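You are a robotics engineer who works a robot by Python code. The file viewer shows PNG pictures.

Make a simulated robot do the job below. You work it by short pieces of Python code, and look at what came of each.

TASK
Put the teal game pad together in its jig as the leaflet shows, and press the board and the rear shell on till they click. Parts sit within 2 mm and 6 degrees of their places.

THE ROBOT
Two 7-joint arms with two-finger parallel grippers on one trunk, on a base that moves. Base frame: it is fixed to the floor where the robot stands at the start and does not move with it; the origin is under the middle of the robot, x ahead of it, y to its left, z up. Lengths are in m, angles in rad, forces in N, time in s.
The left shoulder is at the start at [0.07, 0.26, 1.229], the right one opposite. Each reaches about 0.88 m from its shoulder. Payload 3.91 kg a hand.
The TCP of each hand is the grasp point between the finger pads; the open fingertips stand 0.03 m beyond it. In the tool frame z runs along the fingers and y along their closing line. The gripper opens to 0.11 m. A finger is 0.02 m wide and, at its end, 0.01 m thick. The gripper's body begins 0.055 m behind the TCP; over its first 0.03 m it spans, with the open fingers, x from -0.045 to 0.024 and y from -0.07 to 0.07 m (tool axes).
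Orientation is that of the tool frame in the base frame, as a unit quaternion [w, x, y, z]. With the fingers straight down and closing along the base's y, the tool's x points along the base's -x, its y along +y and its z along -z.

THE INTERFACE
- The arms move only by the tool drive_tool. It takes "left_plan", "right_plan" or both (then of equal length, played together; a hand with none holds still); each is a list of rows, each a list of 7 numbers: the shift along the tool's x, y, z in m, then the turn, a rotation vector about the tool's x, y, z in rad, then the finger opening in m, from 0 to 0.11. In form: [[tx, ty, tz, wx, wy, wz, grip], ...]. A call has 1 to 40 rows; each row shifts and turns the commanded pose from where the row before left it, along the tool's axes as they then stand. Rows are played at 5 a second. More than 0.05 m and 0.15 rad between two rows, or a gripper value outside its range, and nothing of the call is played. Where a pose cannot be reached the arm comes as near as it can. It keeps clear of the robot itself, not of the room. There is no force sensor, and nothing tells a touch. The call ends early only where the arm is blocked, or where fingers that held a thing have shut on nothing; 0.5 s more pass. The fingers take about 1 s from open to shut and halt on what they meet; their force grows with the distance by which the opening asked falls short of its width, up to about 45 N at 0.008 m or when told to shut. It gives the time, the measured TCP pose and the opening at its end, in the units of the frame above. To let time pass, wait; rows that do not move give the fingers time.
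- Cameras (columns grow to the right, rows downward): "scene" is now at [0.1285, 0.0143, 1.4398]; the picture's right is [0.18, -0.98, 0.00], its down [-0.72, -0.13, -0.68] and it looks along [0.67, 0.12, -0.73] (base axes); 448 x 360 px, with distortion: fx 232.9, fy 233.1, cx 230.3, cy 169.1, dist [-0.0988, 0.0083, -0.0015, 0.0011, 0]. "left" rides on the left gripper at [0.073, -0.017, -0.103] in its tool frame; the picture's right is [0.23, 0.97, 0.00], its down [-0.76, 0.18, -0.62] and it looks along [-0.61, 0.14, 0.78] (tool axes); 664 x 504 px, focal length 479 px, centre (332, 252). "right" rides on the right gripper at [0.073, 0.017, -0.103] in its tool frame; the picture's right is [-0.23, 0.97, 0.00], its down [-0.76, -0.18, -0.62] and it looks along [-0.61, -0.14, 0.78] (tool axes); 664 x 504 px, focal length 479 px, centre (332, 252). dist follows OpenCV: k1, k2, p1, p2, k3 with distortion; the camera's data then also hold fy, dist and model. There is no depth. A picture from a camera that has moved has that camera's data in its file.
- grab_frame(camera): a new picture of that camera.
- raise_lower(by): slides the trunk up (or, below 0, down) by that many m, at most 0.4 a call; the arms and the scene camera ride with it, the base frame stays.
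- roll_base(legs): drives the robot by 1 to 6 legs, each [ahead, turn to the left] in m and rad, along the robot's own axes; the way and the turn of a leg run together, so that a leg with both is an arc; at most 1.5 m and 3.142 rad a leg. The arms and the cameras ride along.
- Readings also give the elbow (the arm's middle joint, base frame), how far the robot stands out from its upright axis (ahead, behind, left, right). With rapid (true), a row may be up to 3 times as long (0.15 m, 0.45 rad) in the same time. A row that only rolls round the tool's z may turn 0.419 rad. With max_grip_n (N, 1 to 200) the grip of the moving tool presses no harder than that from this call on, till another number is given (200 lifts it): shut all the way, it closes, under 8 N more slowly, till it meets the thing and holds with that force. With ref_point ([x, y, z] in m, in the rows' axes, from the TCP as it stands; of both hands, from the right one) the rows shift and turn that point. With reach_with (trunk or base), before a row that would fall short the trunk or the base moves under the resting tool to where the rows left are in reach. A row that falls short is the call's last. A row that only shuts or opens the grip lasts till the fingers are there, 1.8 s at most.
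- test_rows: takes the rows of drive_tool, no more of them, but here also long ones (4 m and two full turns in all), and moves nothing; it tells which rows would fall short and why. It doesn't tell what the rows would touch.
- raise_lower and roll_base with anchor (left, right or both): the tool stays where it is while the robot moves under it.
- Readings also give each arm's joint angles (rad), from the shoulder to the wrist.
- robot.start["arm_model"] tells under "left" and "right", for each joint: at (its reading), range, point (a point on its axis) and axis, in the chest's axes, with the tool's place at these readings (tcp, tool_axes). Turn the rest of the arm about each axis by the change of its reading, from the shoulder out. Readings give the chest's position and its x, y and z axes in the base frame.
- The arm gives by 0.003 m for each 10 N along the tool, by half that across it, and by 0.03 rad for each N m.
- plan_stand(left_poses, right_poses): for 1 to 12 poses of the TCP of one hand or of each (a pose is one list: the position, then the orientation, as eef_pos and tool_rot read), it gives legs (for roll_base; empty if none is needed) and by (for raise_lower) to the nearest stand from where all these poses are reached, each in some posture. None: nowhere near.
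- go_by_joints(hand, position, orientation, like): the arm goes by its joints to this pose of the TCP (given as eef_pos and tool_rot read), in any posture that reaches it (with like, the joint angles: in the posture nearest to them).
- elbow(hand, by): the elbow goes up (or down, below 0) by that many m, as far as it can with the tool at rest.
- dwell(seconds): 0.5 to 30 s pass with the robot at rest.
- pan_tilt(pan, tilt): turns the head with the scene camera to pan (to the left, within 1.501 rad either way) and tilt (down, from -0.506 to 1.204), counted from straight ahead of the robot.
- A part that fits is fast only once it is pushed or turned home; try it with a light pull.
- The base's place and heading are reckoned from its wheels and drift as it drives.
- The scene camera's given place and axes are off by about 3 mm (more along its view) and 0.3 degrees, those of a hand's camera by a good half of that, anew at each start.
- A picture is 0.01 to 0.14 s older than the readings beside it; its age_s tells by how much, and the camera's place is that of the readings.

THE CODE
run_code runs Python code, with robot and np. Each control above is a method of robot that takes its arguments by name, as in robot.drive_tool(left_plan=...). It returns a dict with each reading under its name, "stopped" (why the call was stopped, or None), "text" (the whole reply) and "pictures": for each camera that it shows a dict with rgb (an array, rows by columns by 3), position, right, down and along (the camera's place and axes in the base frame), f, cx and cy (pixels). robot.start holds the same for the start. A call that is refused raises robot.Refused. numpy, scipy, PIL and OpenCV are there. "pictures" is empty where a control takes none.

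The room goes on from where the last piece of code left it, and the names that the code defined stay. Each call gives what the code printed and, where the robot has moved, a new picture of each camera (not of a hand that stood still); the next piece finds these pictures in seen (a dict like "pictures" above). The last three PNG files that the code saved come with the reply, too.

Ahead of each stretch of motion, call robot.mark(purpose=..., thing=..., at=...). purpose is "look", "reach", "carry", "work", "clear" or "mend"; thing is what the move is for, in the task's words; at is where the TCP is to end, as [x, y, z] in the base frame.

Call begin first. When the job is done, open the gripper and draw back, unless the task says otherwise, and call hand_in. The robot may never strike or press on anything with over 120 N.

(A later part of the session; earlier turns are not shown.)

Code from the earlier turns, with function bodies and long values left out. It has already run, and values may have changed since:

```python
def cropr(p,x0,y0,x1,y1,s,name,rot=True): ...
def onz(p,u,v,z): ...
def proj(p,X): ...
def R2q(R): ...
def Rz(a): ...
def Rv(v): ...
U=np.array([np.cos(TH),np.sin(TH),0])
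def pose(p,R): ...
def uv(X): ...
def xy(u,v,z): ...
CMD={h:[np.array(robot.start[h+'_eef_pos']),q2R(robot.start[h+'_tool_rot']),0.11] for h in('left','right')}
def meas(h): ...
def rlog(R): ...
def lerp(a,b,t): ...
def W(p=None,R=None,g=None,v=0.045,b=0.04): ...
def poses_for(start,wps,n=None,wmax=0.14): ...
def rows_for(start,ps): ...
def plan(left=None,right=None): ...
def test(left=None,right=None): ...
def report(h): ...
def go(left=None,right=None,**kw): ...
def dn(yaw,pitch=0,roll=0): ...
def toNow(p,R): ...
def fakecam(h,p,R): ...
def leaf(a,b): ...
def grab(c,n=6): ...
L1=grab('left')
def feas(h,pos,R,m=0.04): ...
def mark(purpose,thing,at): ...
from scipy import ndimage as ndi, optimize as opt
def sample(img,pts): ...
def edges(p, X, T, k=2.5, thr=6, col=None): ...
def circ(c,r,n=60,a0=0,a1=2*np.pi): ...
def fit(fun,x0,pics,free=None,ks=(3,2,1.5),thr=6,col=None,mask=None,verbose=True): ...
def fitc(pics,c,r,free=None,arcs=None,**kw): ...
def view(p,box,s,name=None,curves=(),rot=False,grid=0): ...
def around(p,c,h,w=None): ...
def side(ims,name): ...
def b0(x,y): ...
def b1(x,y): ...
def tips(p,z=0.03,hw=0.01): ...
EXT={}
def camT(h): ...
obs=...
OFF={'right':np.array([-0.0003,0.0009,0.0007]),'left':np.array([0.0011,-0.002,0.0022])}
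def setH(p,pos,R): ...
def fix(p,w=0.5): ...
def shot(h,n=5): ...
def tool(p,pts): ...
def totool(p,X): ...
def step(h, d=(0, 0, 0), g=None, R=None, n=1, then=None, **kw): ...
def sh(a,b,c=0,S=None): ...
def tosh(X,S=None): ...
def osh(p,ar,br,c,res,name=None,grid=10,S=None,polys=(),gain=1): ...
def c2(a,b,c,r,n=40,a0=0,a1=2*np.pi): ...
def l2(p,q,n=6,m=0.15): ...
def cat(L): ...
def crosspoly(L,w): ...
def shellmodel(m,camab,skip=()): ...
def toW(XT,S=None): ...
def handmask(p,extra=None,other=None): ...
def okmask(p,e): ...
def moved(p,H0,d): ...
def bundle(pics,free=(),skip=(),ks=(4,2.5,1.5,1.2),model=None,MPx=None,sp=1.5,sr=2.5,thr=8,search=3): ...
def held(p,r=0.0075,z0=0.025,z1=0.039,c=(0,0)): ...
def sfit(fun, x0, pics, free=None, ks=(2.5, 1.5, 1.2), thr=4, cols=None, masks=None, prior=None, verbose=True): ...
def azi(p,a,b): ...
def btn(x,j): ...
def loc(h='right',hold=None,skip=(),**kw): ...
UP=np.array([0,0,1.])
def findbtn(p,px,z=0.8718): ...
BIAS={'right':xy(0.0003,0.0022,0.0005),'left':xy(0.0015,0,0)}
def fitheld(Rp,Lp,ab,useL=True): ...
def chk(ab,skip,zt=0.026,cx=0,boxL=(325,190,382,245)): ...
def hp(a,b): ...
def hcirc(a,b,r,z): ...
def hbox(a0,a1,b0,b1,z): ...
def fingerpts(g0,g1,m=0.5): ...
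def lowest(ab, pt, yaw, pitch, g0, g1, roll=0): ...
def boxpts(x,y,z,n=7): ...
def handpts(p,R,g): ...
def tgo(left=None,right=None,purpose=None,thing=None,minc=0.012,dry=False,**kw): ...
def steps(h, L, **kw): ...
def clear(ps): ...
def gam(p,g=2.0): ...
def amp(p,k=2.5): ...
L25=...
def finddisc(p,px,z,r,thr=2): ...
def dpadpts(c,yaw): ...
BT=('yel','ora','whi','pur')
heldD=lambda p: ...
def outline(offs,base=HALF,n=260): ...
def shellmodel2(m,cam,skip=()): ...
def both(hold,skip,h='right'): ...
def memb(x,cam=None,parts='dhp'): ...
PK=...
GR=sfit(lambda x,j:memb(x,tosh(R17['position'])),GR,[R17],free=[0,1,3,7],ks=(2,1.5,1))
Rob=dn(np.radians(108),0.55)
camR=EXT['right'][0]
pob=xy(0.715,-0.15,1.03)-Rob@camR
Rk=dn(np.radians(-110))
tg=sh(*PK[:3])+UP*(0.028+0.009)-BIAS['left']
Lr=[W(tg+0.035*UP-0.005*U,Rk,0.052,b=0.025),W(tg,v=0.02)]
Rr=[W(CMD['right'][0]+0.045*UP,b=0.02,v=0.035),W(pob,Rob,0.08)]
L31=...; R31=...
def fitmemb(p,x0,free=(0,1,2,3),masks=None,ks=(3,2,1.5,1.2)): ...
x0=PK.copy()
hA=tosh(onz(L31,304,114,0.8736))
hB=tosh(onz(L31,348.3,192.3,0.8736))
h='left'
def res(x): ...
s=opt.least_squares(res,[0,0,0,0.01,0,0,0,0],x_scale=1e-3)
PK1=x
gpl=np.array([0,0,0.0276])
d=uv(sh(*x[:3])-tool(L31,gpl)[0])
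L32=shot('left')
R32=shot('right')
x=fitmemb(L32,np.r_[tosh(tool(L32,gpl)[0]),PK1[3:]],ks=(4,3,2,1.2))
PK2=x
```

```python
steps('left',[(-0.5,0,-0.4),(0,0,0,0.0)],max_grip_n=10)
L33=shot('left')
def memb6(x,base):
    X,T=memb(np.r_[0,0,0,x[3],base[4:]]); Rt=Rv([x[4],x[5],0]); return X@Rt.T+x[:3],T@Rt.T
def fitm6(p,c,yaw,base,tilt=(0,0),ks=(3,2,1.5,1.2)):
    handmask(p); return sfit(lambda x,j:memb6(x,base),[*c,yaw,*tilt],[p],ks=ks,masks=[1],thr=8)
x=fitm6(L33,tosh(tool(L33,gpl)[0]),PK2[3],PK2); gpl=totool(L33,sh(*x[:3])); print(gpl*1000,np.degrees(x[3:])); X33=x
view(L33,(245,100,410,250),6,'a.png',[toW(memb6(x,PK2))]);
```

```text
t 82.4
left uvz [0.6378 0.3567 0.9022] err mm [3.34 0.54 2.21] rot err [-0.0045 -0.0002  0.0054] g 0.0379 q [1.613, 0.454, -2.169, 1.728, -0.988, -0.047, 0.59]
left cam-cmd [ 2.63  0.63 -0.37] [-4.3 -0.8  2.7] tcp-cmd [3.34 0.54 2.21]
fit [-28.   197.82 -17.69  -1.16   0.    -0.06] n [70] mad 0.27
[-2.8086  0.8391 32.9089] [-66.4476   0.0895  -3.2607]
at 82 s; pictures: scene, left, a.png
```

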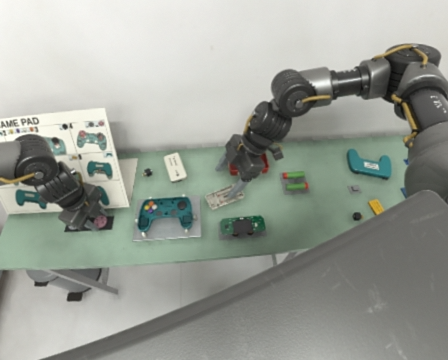

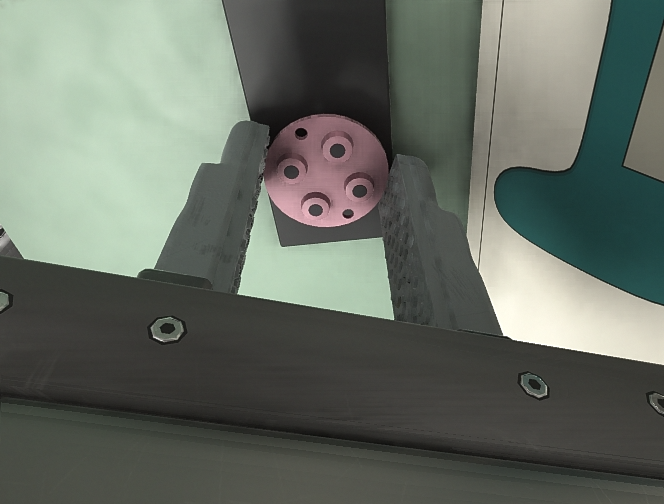

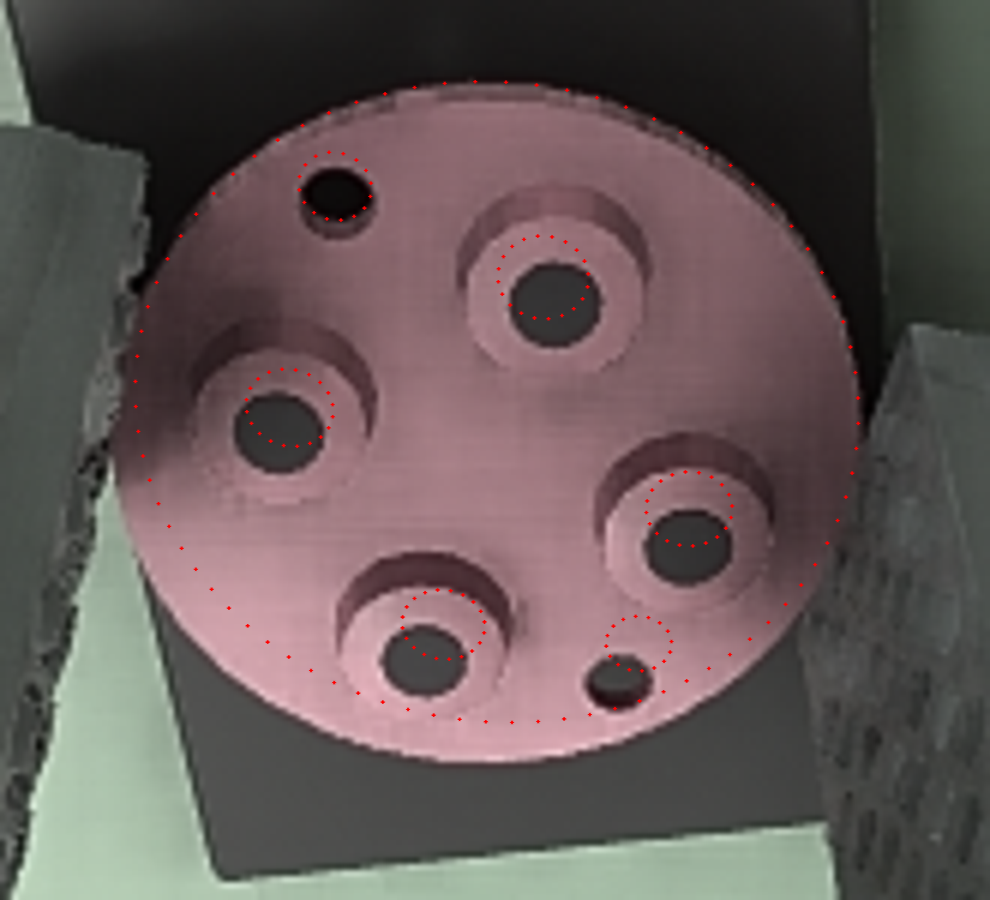

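```python
def gmag(p):
    if 'gm' not in p: p['gm']=ndi.gaussian_filter(np.sqrt(np.sqrt(sum(ndi.gaussian_gradient_magnitude(p['rgb'][...,c].astype(float),0.7)**2 for c in range(3)))),0.5)[...,None]
    return p['gm']
def coarse(p,fun,x0,rng_=3,yaws=(0,),st=0.3):
    best=(-1,None); g=gmag(p)
    for dy in yaws:
        x=np.array(x0,float); x[3]+=dy; X=toW(fun(x))[0]
        if 'mask' in p: X=X[okmask(p,proj(p,X))]
        for a in np.arange(-rng_,rng_+.01,st):
            for b in np.arange(-rng_,rng_+.01,st):
                s=sample(g,proj(p,X+sh(a,b)-sh(0,0))).mean()
                if s>best[0]: y=x.copy();y[0]+=a;y[1]+=b;best=(s,y)
    return best[1]
def fitm6(p,c,yaw,base):
    m0=p.get('mask'); handmask(p); x=coarse(p,lambda x:memb6(x,base),[*c,yaw,0,0],yaws=(-0.05,0,0.05))
    x=sfit(lambda x,j:memb6(x,base),x,[p],ks=(1.8,1.4,1.2),masks=[1],thr=8)
    if m0 is not None: p['mask']=m0
    print('tool',totool(p,sh(*x[:3]))*1000,'yaw,tilt deg',np.degrees(x[3:])); return x
x=fitm6(L33,tosh(tool(L33,[-0.001,0,0.027])[0]),PK2[3],PK2); gpl=totool(L33,sh(*x[:3]))
BD=BT+('cross',)
heldM=lambda p: held(p,0.0203,0.023,0.030,gpl[:2])
PINS=[(11.3,34.7),(-11.3,57.3),(11.3,-57.3),(-11.3,-34.7)]
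def chkm(base,b0):
    A,B=both(heldM,BD,'left'); x=fitm6(A,tosh(tool(A,gpl)[0]),-np.pi/4,base)
    pins=np.array([sh(a,b,9.3) for a,b in PINS]); q=proj(B,sh(0,b0,10))
    side([view(A,(245,85,410,250),5,None,[toW(memb6(x,base)),pins]),view(B,(q[0]-50,q[1]-30,q[0]+50,q[1]+35),10,None,[toW(memb6(x,base))[0][:80],pins,tips(A,hw=0.0098)],rot=True)],'a.png')
    return A,B,x
if abs(gpl[2]-0.027)<0.001 and np.abs(x[4:]).max()<0.03:
    Rk2=Rz(-np.pi/4-x[3])@CMD['left'][1]; tg=sh(0,46,19)-Rk2@gpl-BIAS['left']
    if tgo([W(CMD['left'][0]+0.055*UP,b=0.03,v=0.03),W(tg+0.025*UP,Rk2,b=0.02,v=0.04),W(tg,v=0.02)],None,'carry','pink rubber pad',minc=0.009):
        L34,R34,x=chkm(PK2,46)
```

```text
fit [-28.18 199.5  -11.48  -1.23   0.01   0.01] n [162] mad 0.10
tool [-1.3173  0.1072 26.6895] yaw,tilt deg [-70.2421   0.3938   0.6594]
left wall 0.173 leaflet 0.032 other leaflet 0.952 table 0.021
t 84.7 rows 9
left uvz [0.6673 0.2034 0.9322] err mm [ 2.53 -0.03  0.81] rot err [-0.0013  0.0015 -0.0025] g 0.0379 q [1.599, 0.127, -2.0, 1.674, -1.141, -0.012, 1.312]
left cam-cmd [ 1.03 -0.14  0.56] [-1.5  2.2 -3.7] tcp-cmd [ 2.53 -0.03  0.81]
left d [ 0.03  0.29 -0.05] [ 1.2 -0.3  5.1] n 109 tip in shell [ 0.05 47.51 16.33]
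med 0.33 {}
right cam-cmd [1.77 0.56 0.65] [ 4.3  2.4 -1.4] tcp-cmd [ 1.54  0.91 -0.65]
right d [-0.04  0.32 -0.34] [2.5 1.3 2.6] n 331 tip in shell [  23.83 -174.48   68.87]
med 0.47 {}
fit [ 0.26 46.2  19.66 -0.79  0.    0.02] n [161] mad 0.10
tool [-1.3208  0.1013 26.6658] yaw,tilt deg [-45.0862   0.1978   1.0303]
at 85 s; pictures: scene, left, a.png
```

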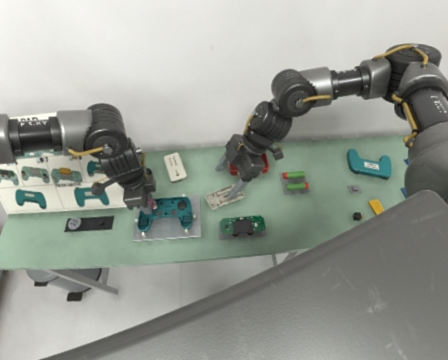

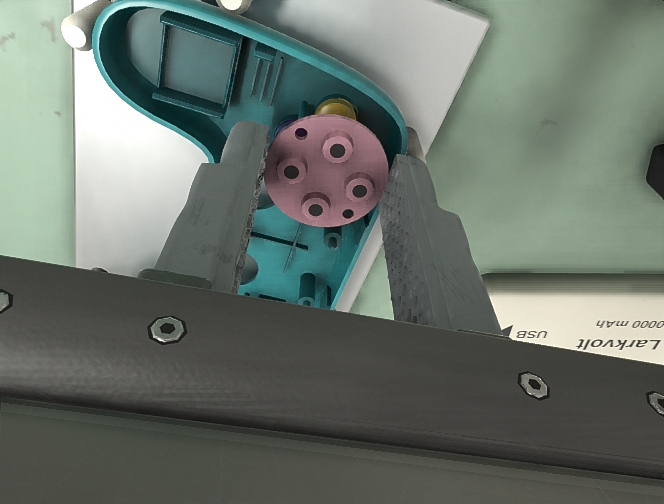

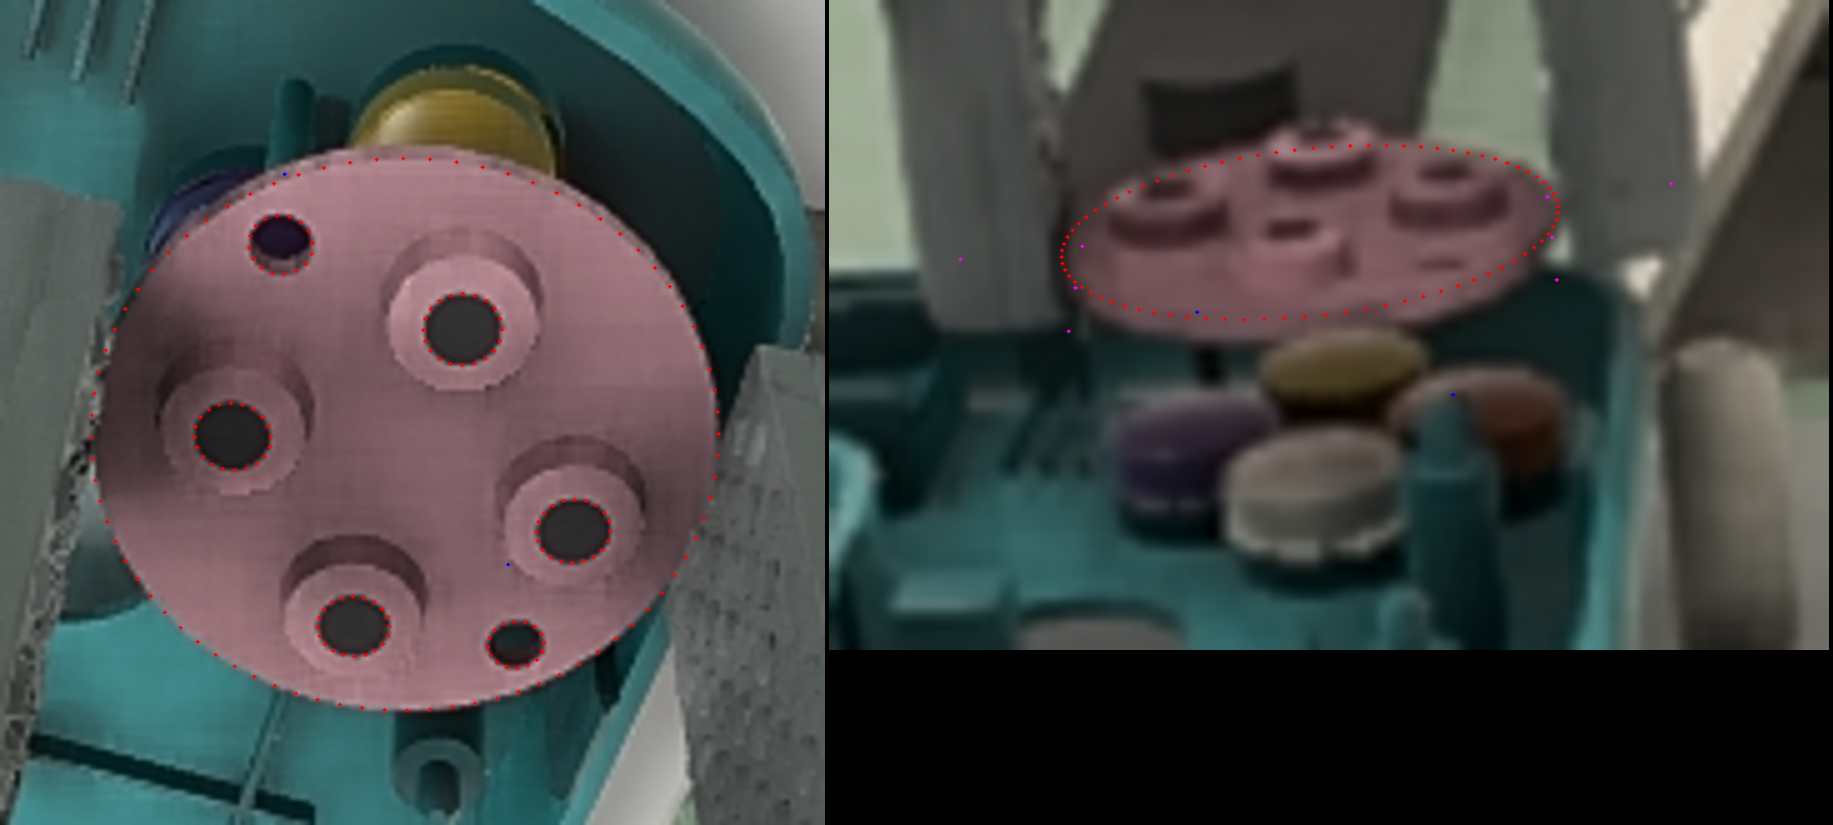

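```python
step('left',(-0.0003,-0.0002,-0.0075),n=3)
L35,R35,x=chkm(PK2,46)
```

```text
t 85.8
left uvz [0.6664 0.204  0.9248] err mm [1.94 0.78 0.91] rot err [-0.0013  0.0015 -0.0025] g 0.0379 q [1.583, 0.124, -2.007, 1.663, -1.134, -0.024, 1.306]
left cam-cmd [ 1.8   0.01 -1.88] [-2.3  2.3 -2.8] tcp-cmd [1.94 0.78 0.91]
left d [-0.01 -0.05  0.62] [0.6 1.5 3.2] n 107 tip in shell [-0.26 47.42  8.32]
med 0.41 {}
right cam-cmd [1.67 0.97 0.69] [ 3.9  2.3 -1.4] tcp-cmd [ 1.43  1.34 -0.55]
right d [-0.23 -0.26 -0.21] [3.4 1.2 0.9] n 299 tip in shell [  23.57 -174.65   69.06]
med 0.44 {}
fit [-0.03 46.13 11.67 -0.79  0.    0.02] n [167] mad 0.10
tool [-1.3072  0.1063 26.6514] yaw,tilt deg [-45.156    0.1586   1.1041]
at 86 s; pictures: scene, left, a.png
```

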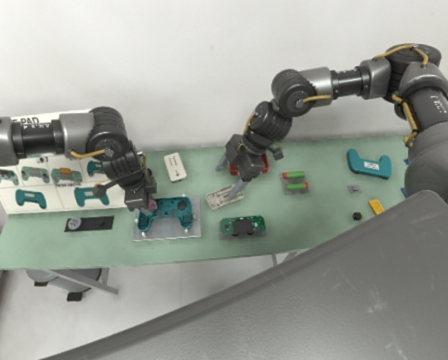

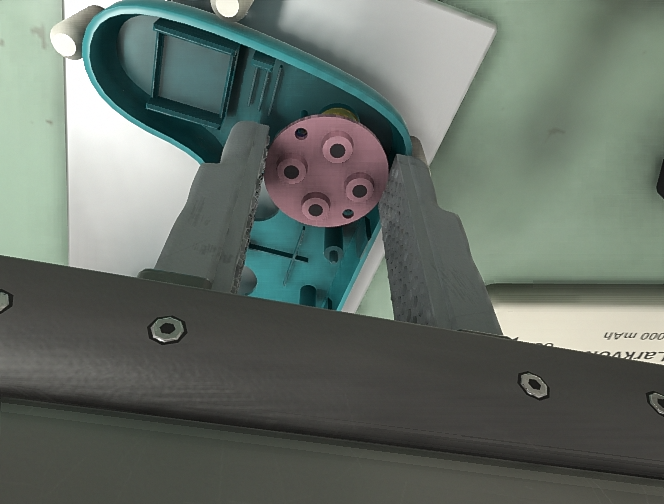

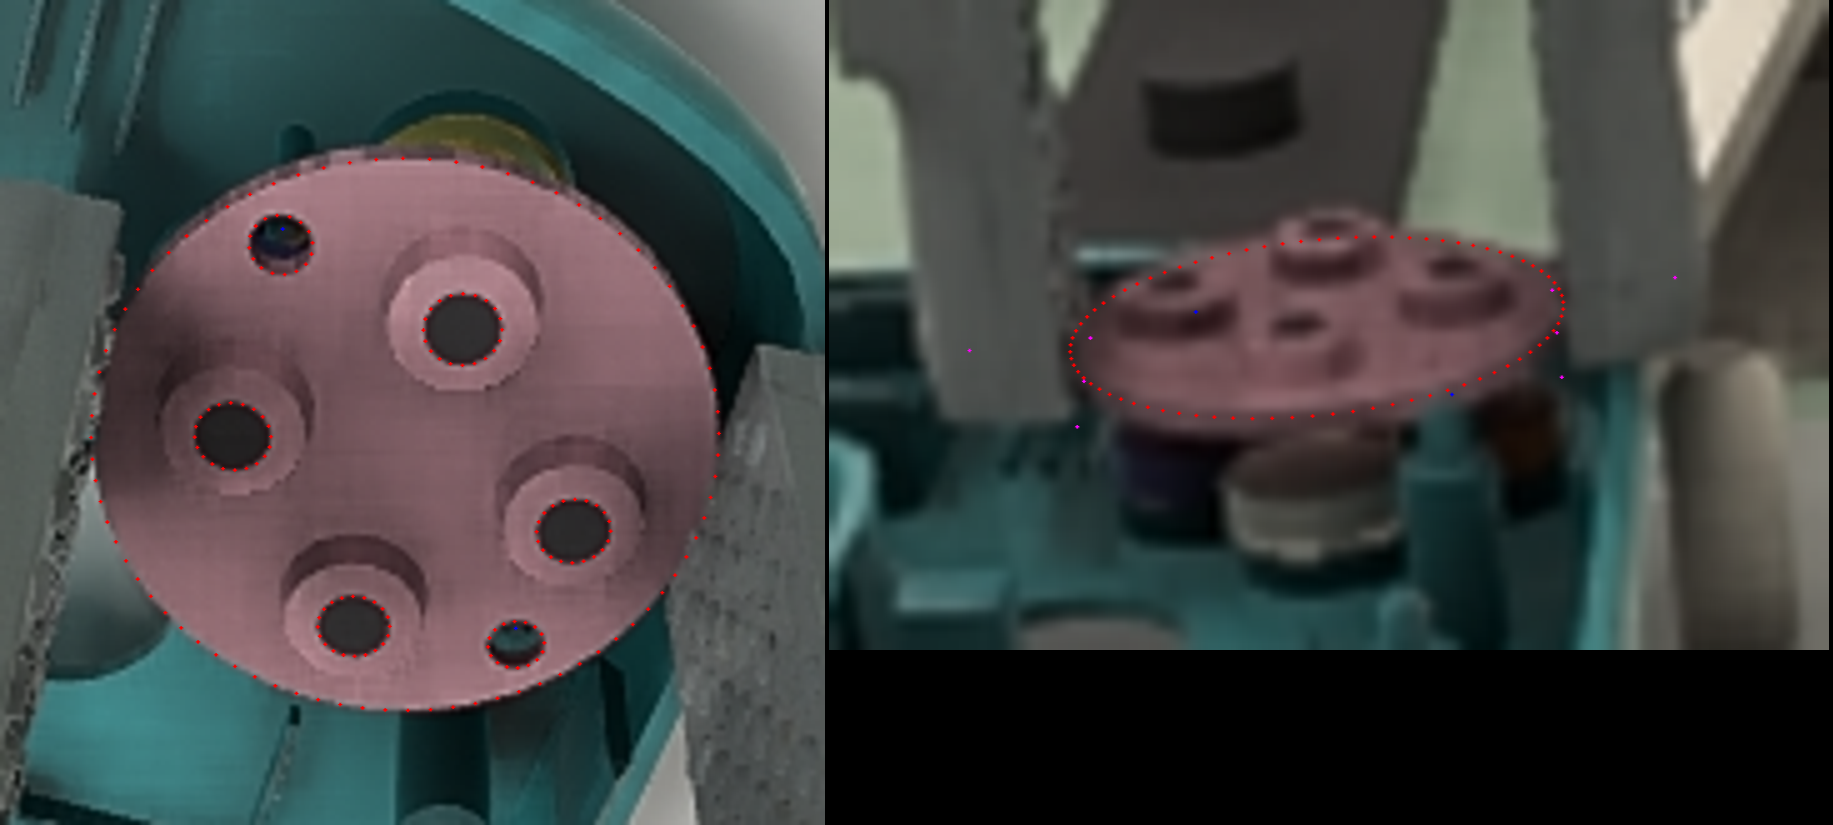

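```python
steps('left',[(0,0,0,0.043)])
gpl=totool(L35,sh(0,46,5.8))
L36,R36,x=chkm(PK2,46)
```

```text
t 86.4
left uvz [0.6666 0.2037 0.9246] err mm [2.19 0.52 0.71] rot err [-0.0013  0.0015 -0.0025] g 0.0431 q [1.583, 0.124, -2.007, 1.662, -1.134, -0.024, 1.304]
left cam-cmd [ 2.01 -0.23 -2.  ] [-2.1  2.6 -2.8] tcp-cmd [2.19 0.52 0.71]
left d [-0.17 -0.16  0.7 ] [1.9 0.3 4.4] n 115 tip in shell [-0.16 47.1   8.24]
med 0.35 {}
right cam-cmd [1.68 0.97 0.71] [ 4.   2.3 -1.4] tcp-cmd [ 1.43  1.34 -0.55]
right d [-0.28 -0.43 -0.24] [3.6 1.2 0.5] n 289 tip in shell [  23.53 -174.81   69.04]
med 0.39 {}
fit [-0.   45.87  5.71 -0.79  0.    0.  ] n [185] mad 0.10
tool [-1.2374  0.0551 32.5259] yaw,tilt deg [-45.3547   0.1717   0.0215]
at 86 s; pictures: scene, left, a.png
```

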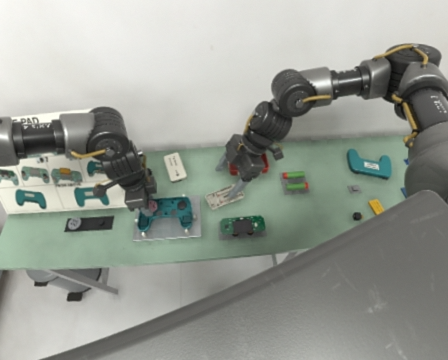

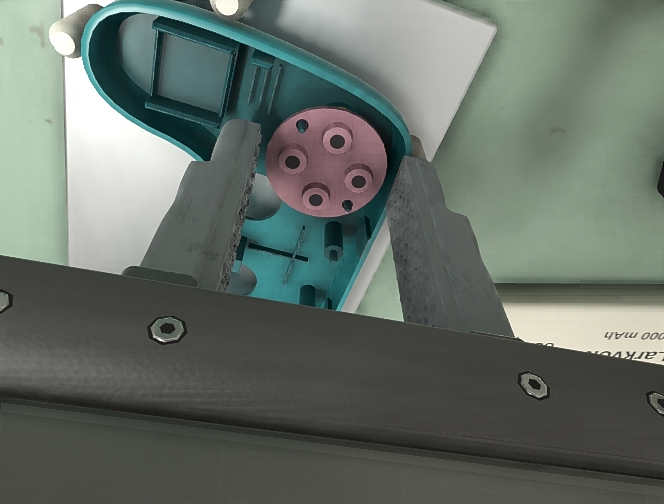

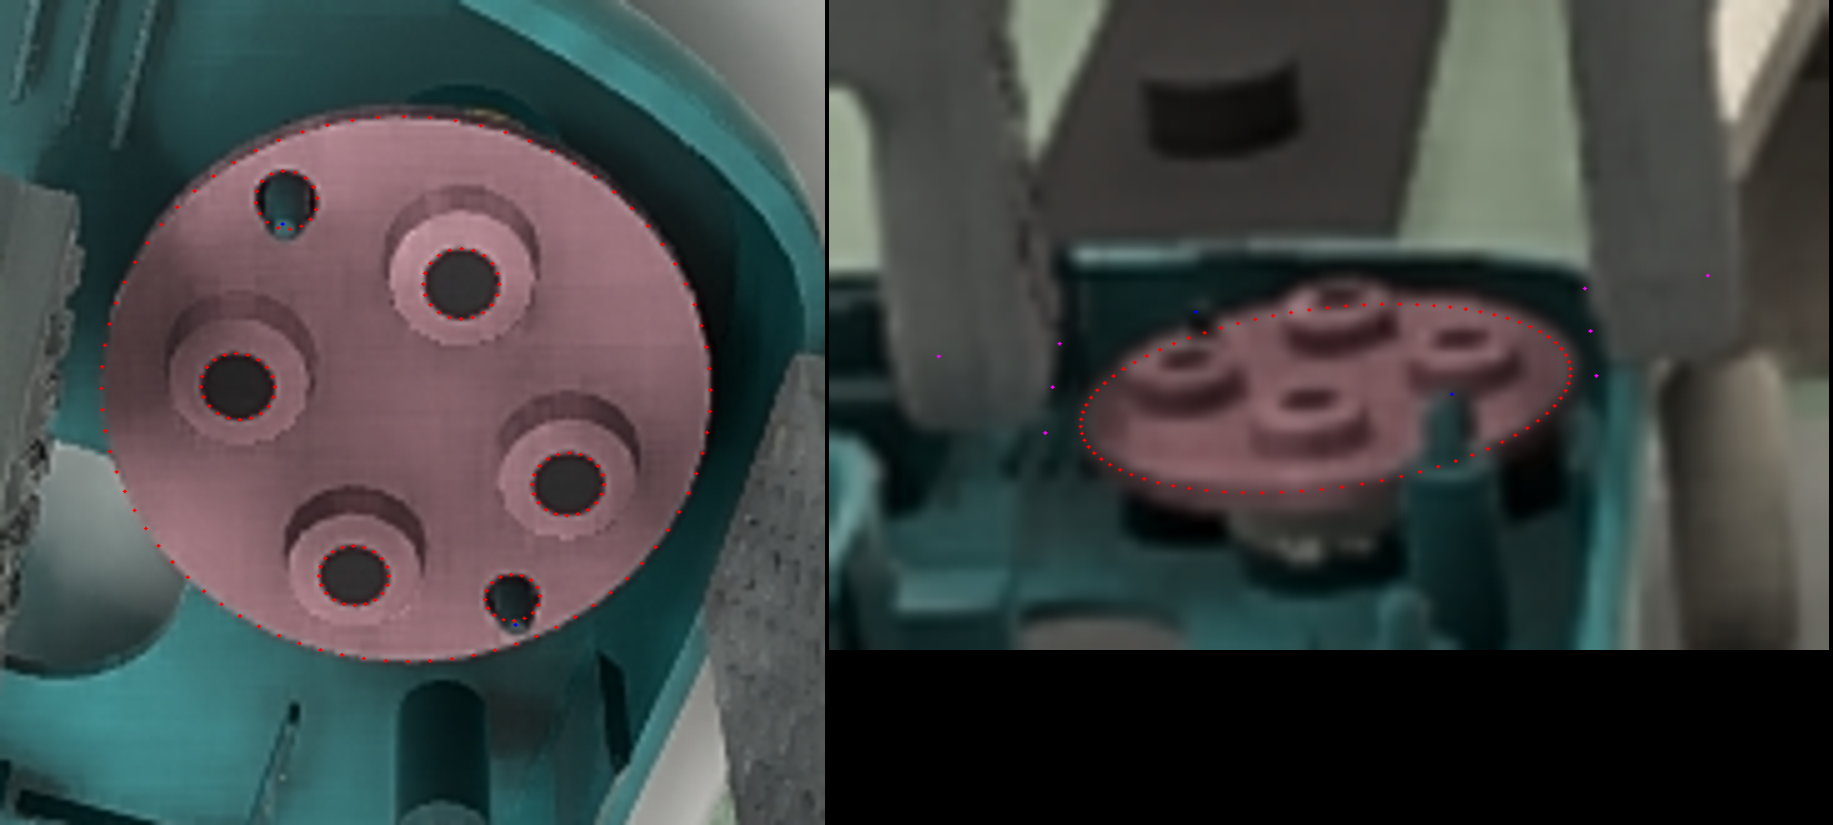

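```python
Rg=dn(np.radians(-76)); tg=sh(GR[0]+0.3,GR[1],GR[2])+UP*(0.028+0.007)-BIAS['left']
if tgo([W(CMD['left'][0]+0.035*UP,b=0.02,v=0.03),W(tg+0.04*UP-0.003*U,Rg,0.051,b=0.025),W(tg,v=0.02)],None,'reach','grey rubber pad',minc=0.009):
    L37=shot('left'); GRb=PK2.copy(); GRb[7]=8.0
    x=fitm6(L37,[GR[0],GR[1]-0.7,-12.6],GR[3],GRb); X37=x
    view(L37,(245,85,410,250),5,'a.png',[toW(memb6(x,GRb))])
```

```text
left wall 0.173 leaflet 0.019 other leaflet 0.952 table 0.019
t 88.8 rows 10
left uvz [0.6337 0.4349 0.9096] err mm [ 0.55 -1.15  0.99] rot err [-0.0014 -0.0014 -0.0011] g 0.0509 q [1.595, 0.616, -2.11, 1.641, -1.044, -0.017, 0.942]
left cam-cmd [-0.48 -1.11  0.  ] [-0.2 -2.9 -3.7] tcp-cmd [ 0.55 -1.15  0.99]
fit [-29.41 277.66 -11.74  -0.35  -0.     0.  ] n [174] mad 0.10
tool [-1.844   1.6033 35.1526] yaw,tilt deg [-20.0441  -0.0568   0.1809]
at 89 s; pictures: scene, left, a.png
```

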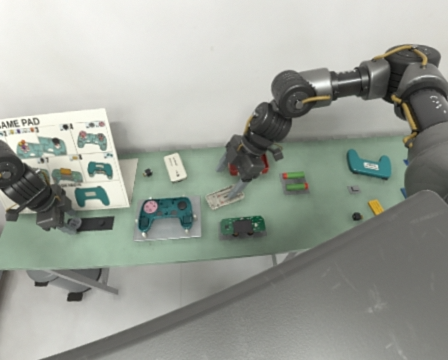

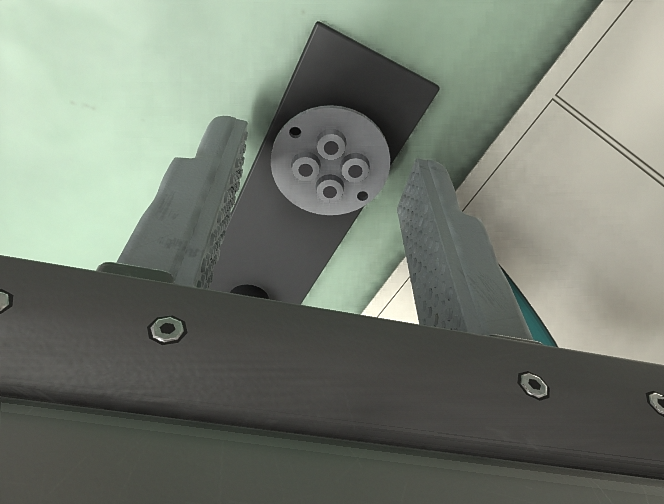

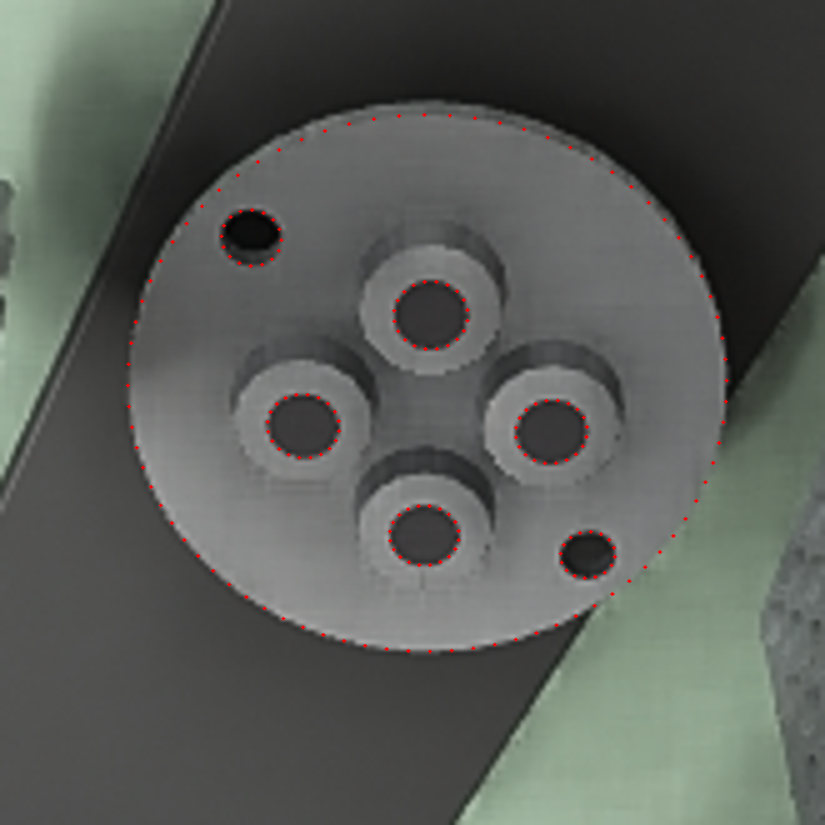

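```python
gpl=np.array([0,0,0.0269]); d=uv(sh(*X37[:3])-tool(L37,gpl)[0]); print(d)
step('left',d,g=0.047,n=3,then=0.0,max_grip_n=10)
L38=shot('left'); x=fitm6(L38,tosh(tool(L38,gpl)[0]),X37[3],GRb); gpl=totool(L38,sh(*x[:3]))
if abs(gpl[2]-0.0268)<0.001 and np.abs(x[4:]).max()<0.03:
    Rk2=Rz(-np.pi/4-x[3])@CMD['left'][1]; tg=sh(0,-46,19)-Rk2@gpl-BIAS['left']
    if tgo([W(CMD['left'][0]+0.06*UP,b=0.03,v=0.03),W(tg+0.03*UP,Rk2,b=0.022,v=0.04),W(tg,v=0.02)],None,'carry','grey rubber pad',minc=0.009):
        L39,R39,x=chkm(GRb,-46)
```

```text
[ 0.002  -0.0014 -0.0082]
t 90.8
left uvz [0.6366 0.434  0.9004] err mm [ 1.4  -0.69  0.04] rot err [ 0.      0.     -0.0011] g 0.0374 q [1.588, 0.599, -2.129, 1.623, -1.021, -0.014, 0.944]
left cam-cmd [-0.   -0.72 -0.96] [ 2.5 -1.9 -3.5] tcp-cmd [ 1.4  -0.69  0.04]
fit [-28.93 279.01 -11.84  -0.34   0.01  -0.02] n [151] mad 0.10
tool [ 0.8879  0.0601 26.0417] yaw,tilt deg [-19.685    0.4005  -0.9963]
left wall 0.172 leaflet 0.028 other leaflet 0.851 table 0.022
t 93.9 rows 13
left uvz [0.6678 0.1085 0.9315] err mm [ 2.37 -0.71  0.76] rot err [-0.0023 -0.0039 -0.0019] g 0.0374 q [1.599, -0.105, -2.005, 1.58, -1.129, 0.023, 1.169]
left cam-cmd [ 1.58 -0.76 -0.8 ] [-1.8 -2.3 -1.6] tcp-cmd [ 2.37 -0.71  0.76]
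left d [0.52 0.85 0.12] [-0.6  1.9  6.4] n 131 tip in shell [  0.79 -46.83  15.14]
med 0.35 {}
right cam-cmd [0.93 1.59 1.45] [ 5.2  2.4 -1. ] tcp-cmd [ 0.67  1.61 -0.85]
right d [ 0.38 -1.81 -0.06] [ 3.7  0.1 -1.5] n 133 tip in shell [  23.48 -175.7    69.44]
med 0.45 {}
fit [  0.99 -46.06  18.92  -0.78  -0.01  -0.02] n [157] mad 0.10
tool [ 0.7889  0.0538 26.2268] yaw,tilt deg [-44.6302  -0.2934  -0.9853]
at 94 s; pictures: scene, left, a.png
```

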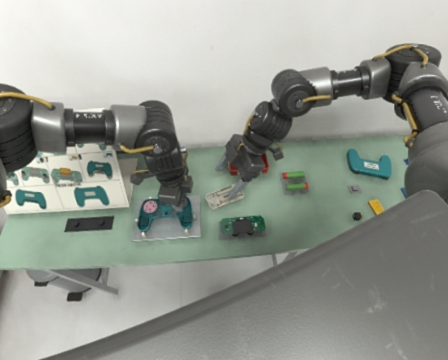

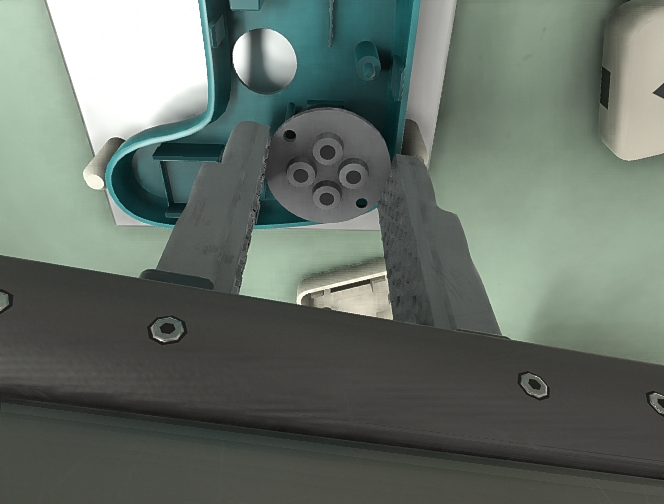

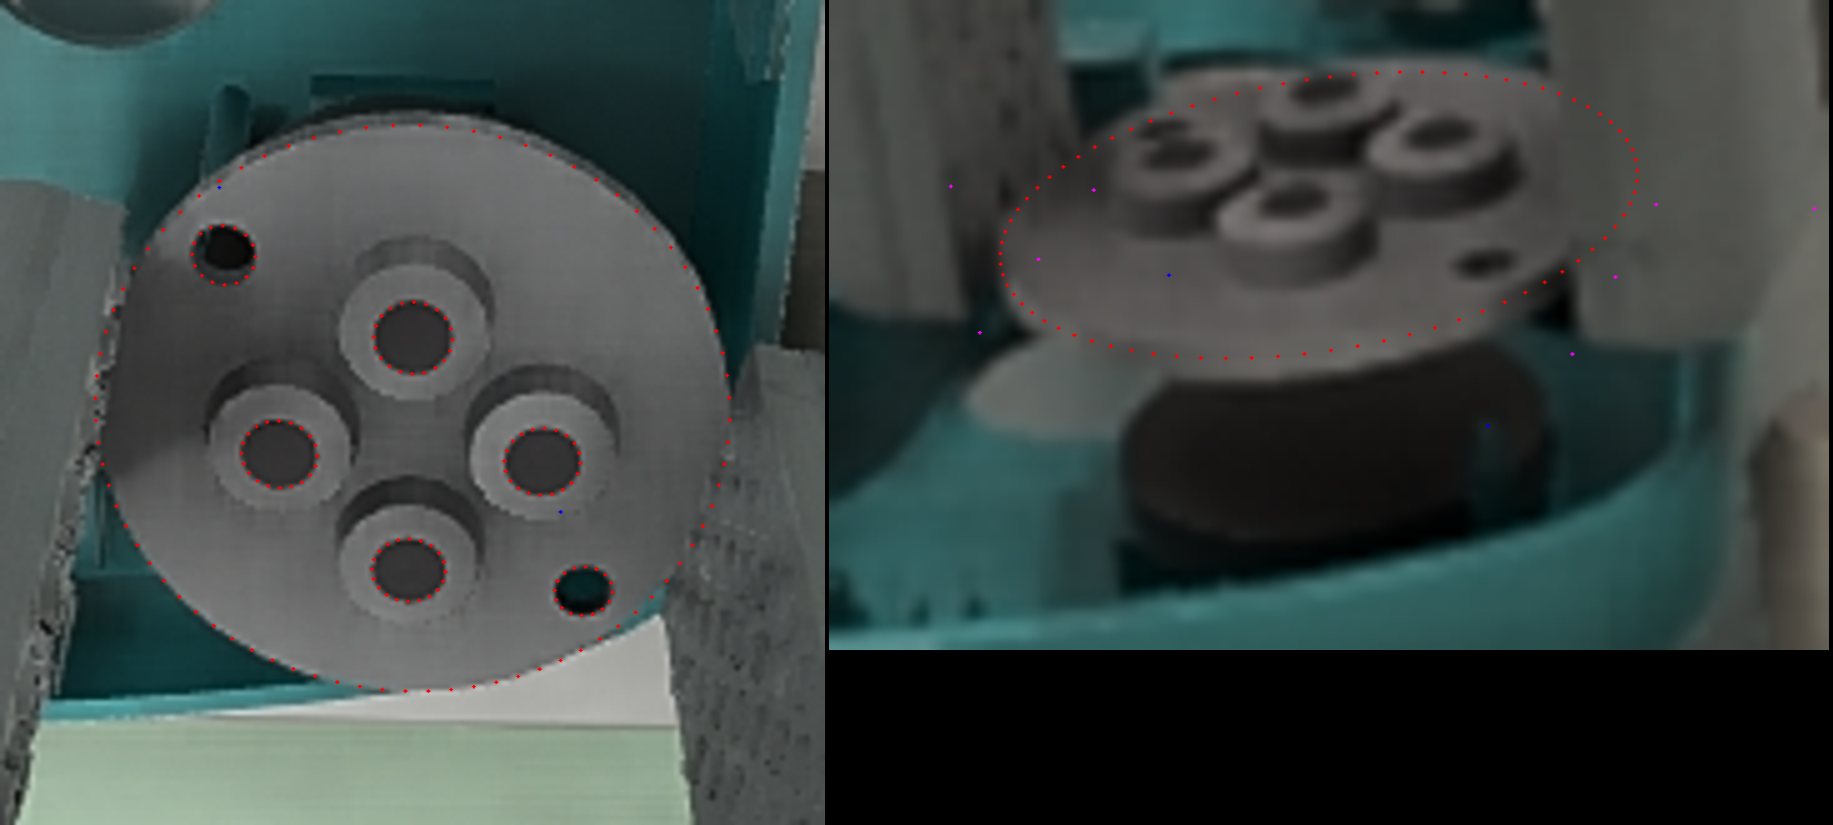

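```python
step('left',(-0.001,-0.0001,-0.007),R=Rz(np.radians(-0.37))@CMD['left'][1],n=3)
L40,R40,x=chkm(GRb,-46)
```

```text
t 94.7
left uvz [0.6669 0.1093 0.9249] err mm [2.52 0.19 1.16] rot err [-0.0023 -0.0038  0.0046] g 0.0374 q [1.587, -0.106, -2.012, 1.573, -1.124, 0.012, 1.166]
left cam-cmd [ 1.75 -0.62  1.02] [-0.7 -3.9  5.4] tcp-cmd [2.52 0.19 1.16]
left d [0.35 0.32 0.25] [-2.2  2.2  6. ] n 151 tip in shell [ -0.2  -46.96   9.38]
med 0.31 {}
right cam-cmd [0.79 1.91 1.41] [ 4.8  2.5 -1. ] tcp-cmd [ 0.64  1.93 -0.85]
right d [ 0.59 -1.77 -0.4 ] [ 4.   1.7 -0.6] n 129 tip in shell [  23.55 -175.35   69.09]
med 0.44 {}
fit [  0.01 -46.19  13.16  -0.78  -0.01  -0.02] n [159] mad 0.10
tool [ 0.7887  0.0623 26.2246] yaw,tilt deg [-44.5977  -0.4079  -1.1012]
at 95 s; pictures: scene, left, a.png
```

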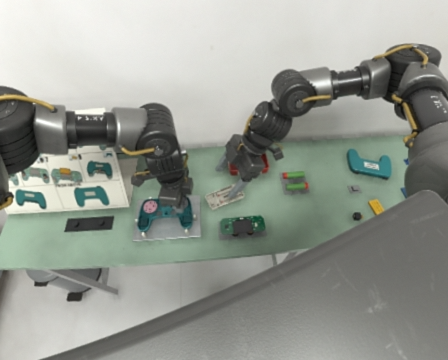

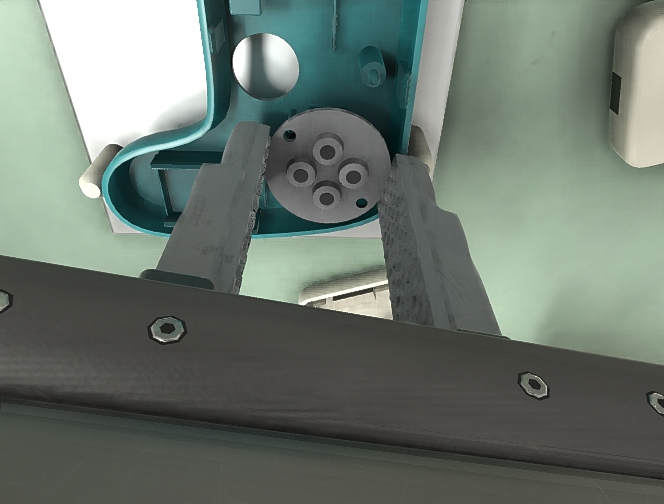

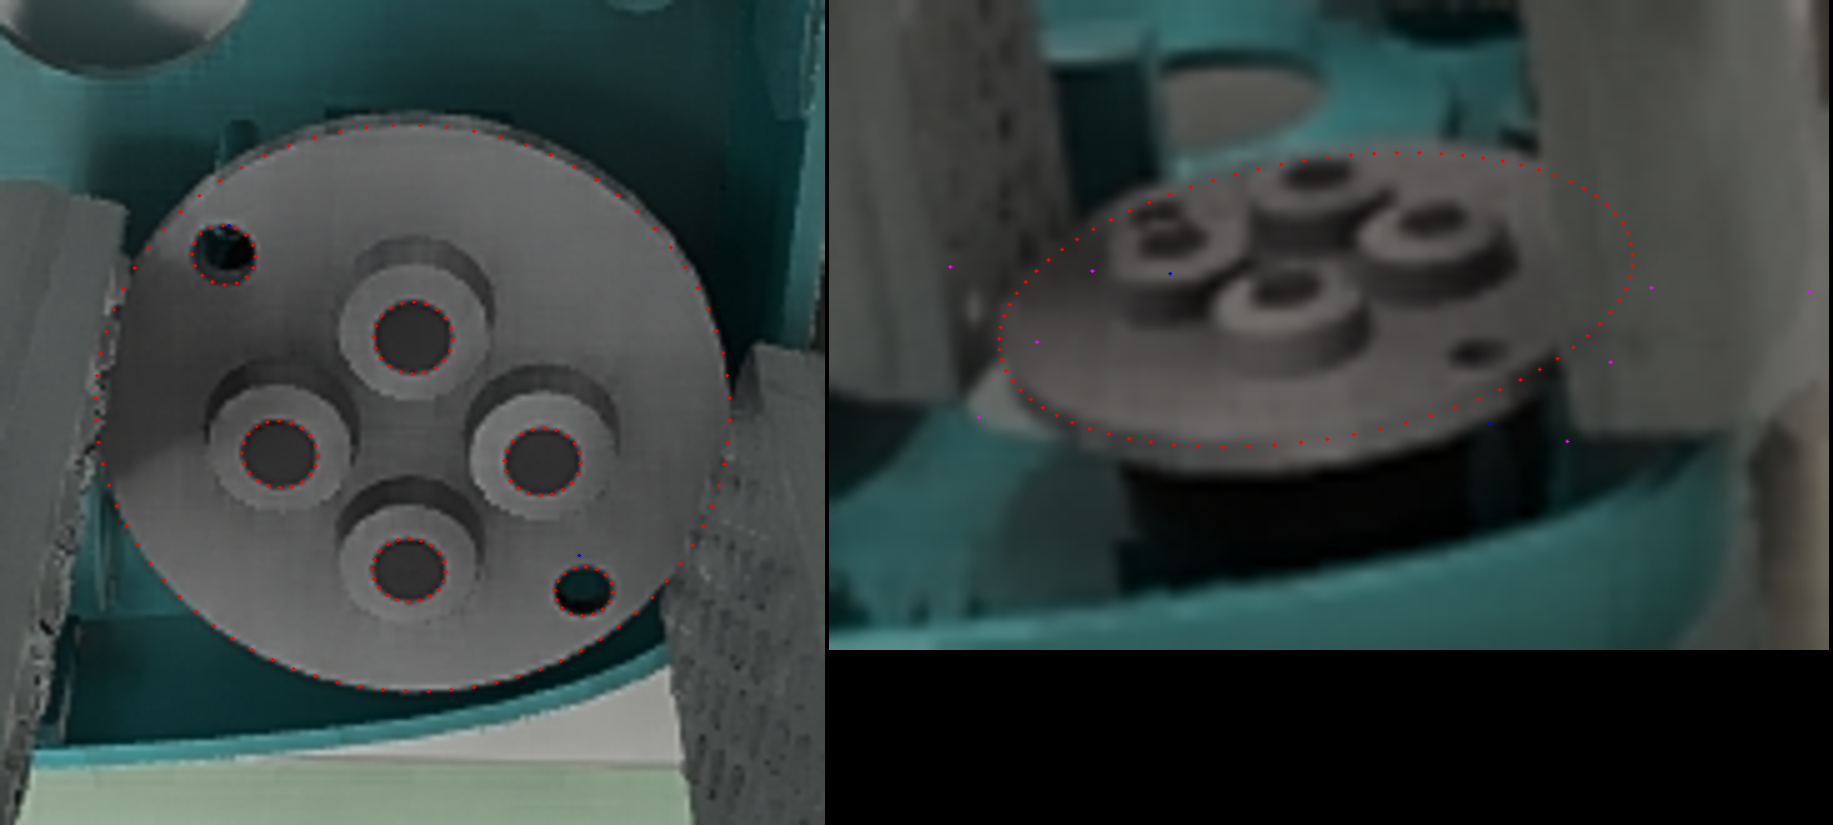

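```python
step('left',(0,0.0,-0.0017),n=2)
L41,R41,x=chkm(GRb,-46)
if np.hypot(x[0],x[1]+46.1)<0.5:
    steps('left',[(0,0,0,0.043)]); gpl=totool(L41,sh(0,-46,5.8))
    L42,R42,x=chkm(GRb,-46)
```

```text
t 95.4
left uvz [0.666  0.1076 0.9227] err mm [ 1.62 -1.55  0.66] rot err [-0.0023 -0.0038  0.0046] g 0.0374 q [1.583, -0.106, -2.014, 1.573, -1.122, 0.009, 1.166]
left cam-cmd [ 0.07 -0.51 -0.69] [-1.9 -3.2  3.9] tcp-cmd [ 1.62 -1.55  0.66]
left d [0.98 0.98 0.56] [-1.9 -0.3  4.8] n 127 tip in shell [ -0.8  -47.13   6.88]
med 0.39 {}
right cam-cmd [0.78 1.82 1.52] [ 5.   2.4 -1. ] tcp-cmd [ 0.62  1.83 -0.85]
right d [ 0.27 -0.44  0.83] [-4.6 -1.2  0.4] n 128 tip in shell [  23.29 -174.34   70.24]
med 0.35 {}
fit [ -0.59 -46.36  10.64  -0.78  -0.01  -0.02] n [160] mad 0.10
tool [ 0.7806  0.0681 26.2412] yaw,tilt deg [-44.7017  -0.429   -1.2581]
at 95 s; pictures: scene, a.png
```

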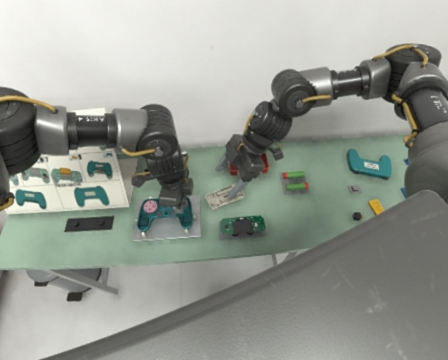

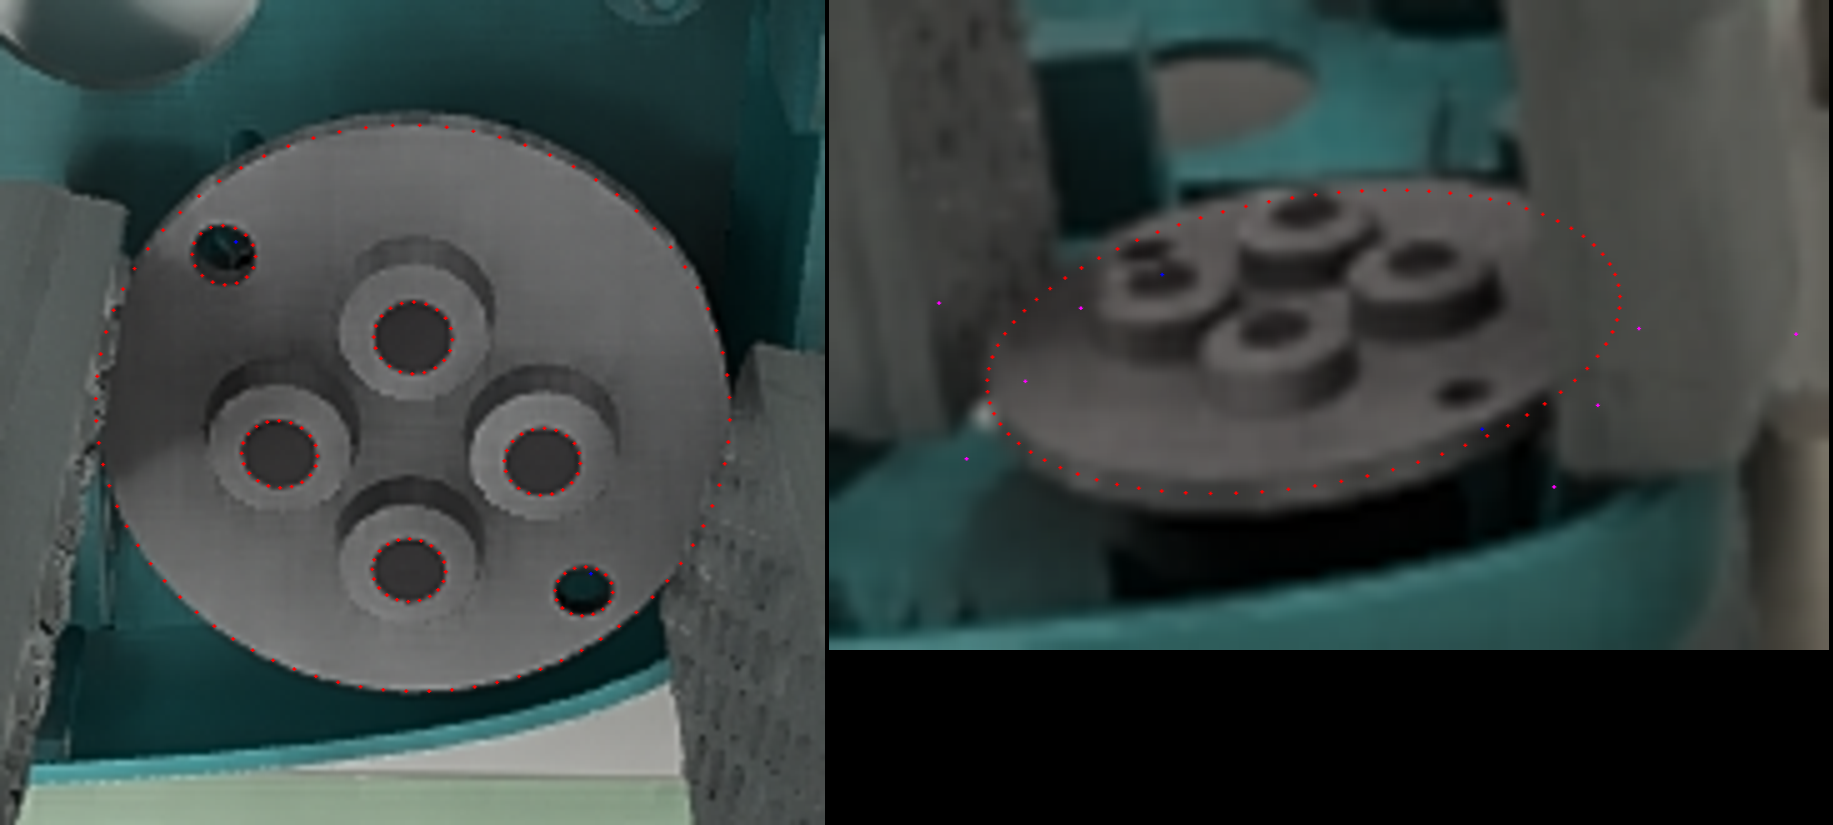

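```python
steps('left',[(0.3,0.1,0.2),(0,0,0,0.043)]); gpl=totool(L41,sh(0,-46,5.8))
L42,R42,x=chkm(GRb,-46)
side([view(R31,(460,0,664,80),5,grid=10)],'b.png')
cropr(L1,70,0,240,110,8,'c.png')
```

```text
t 96.1
left uvz [0.6666 0.1083 0.9232] err mm [ 1.88 -0.96  0.96] rot err [-0.0029 -0.0066  0.0046] g 0.0433 q [1.583, -0.105, -2.016, 1.573, -1.122, 0.009, 1.164]
left cam-cmd [ 1.19 -0.13 -0.29] [-2.  -3.2  3.6] tcp-cmd [ 1.88 -0.96  0.96]
left d [ 0.09  1.25 -0.09] [-3.2  2.7  1.1] n 127 tip in shell [ -0.75 -46.31   6.79]
med 0.49 {}
right cam-cmd [0.78 1.82 1.53] [ 5.   2.4 -1. ] tcp-cmd [ 0.62  1.83 -0.85]
right d [-0.84  1.13  0.4 ] [-7.2  0.2 -0.4] n 117 tip in shell [  22.16 -172.82   69.78]
med 0.57 {}
fit [  0.26 -46.4    4.96  -0.78   0.02   0.02] n [188] mad 0.10
tool [ 0.1279  0.9973 31.8361] yaw,tilt deg [-44.8475   0.9736   1.314 ]
at 96 s; pictures: scene, left, a.png, b.png, c.png
```

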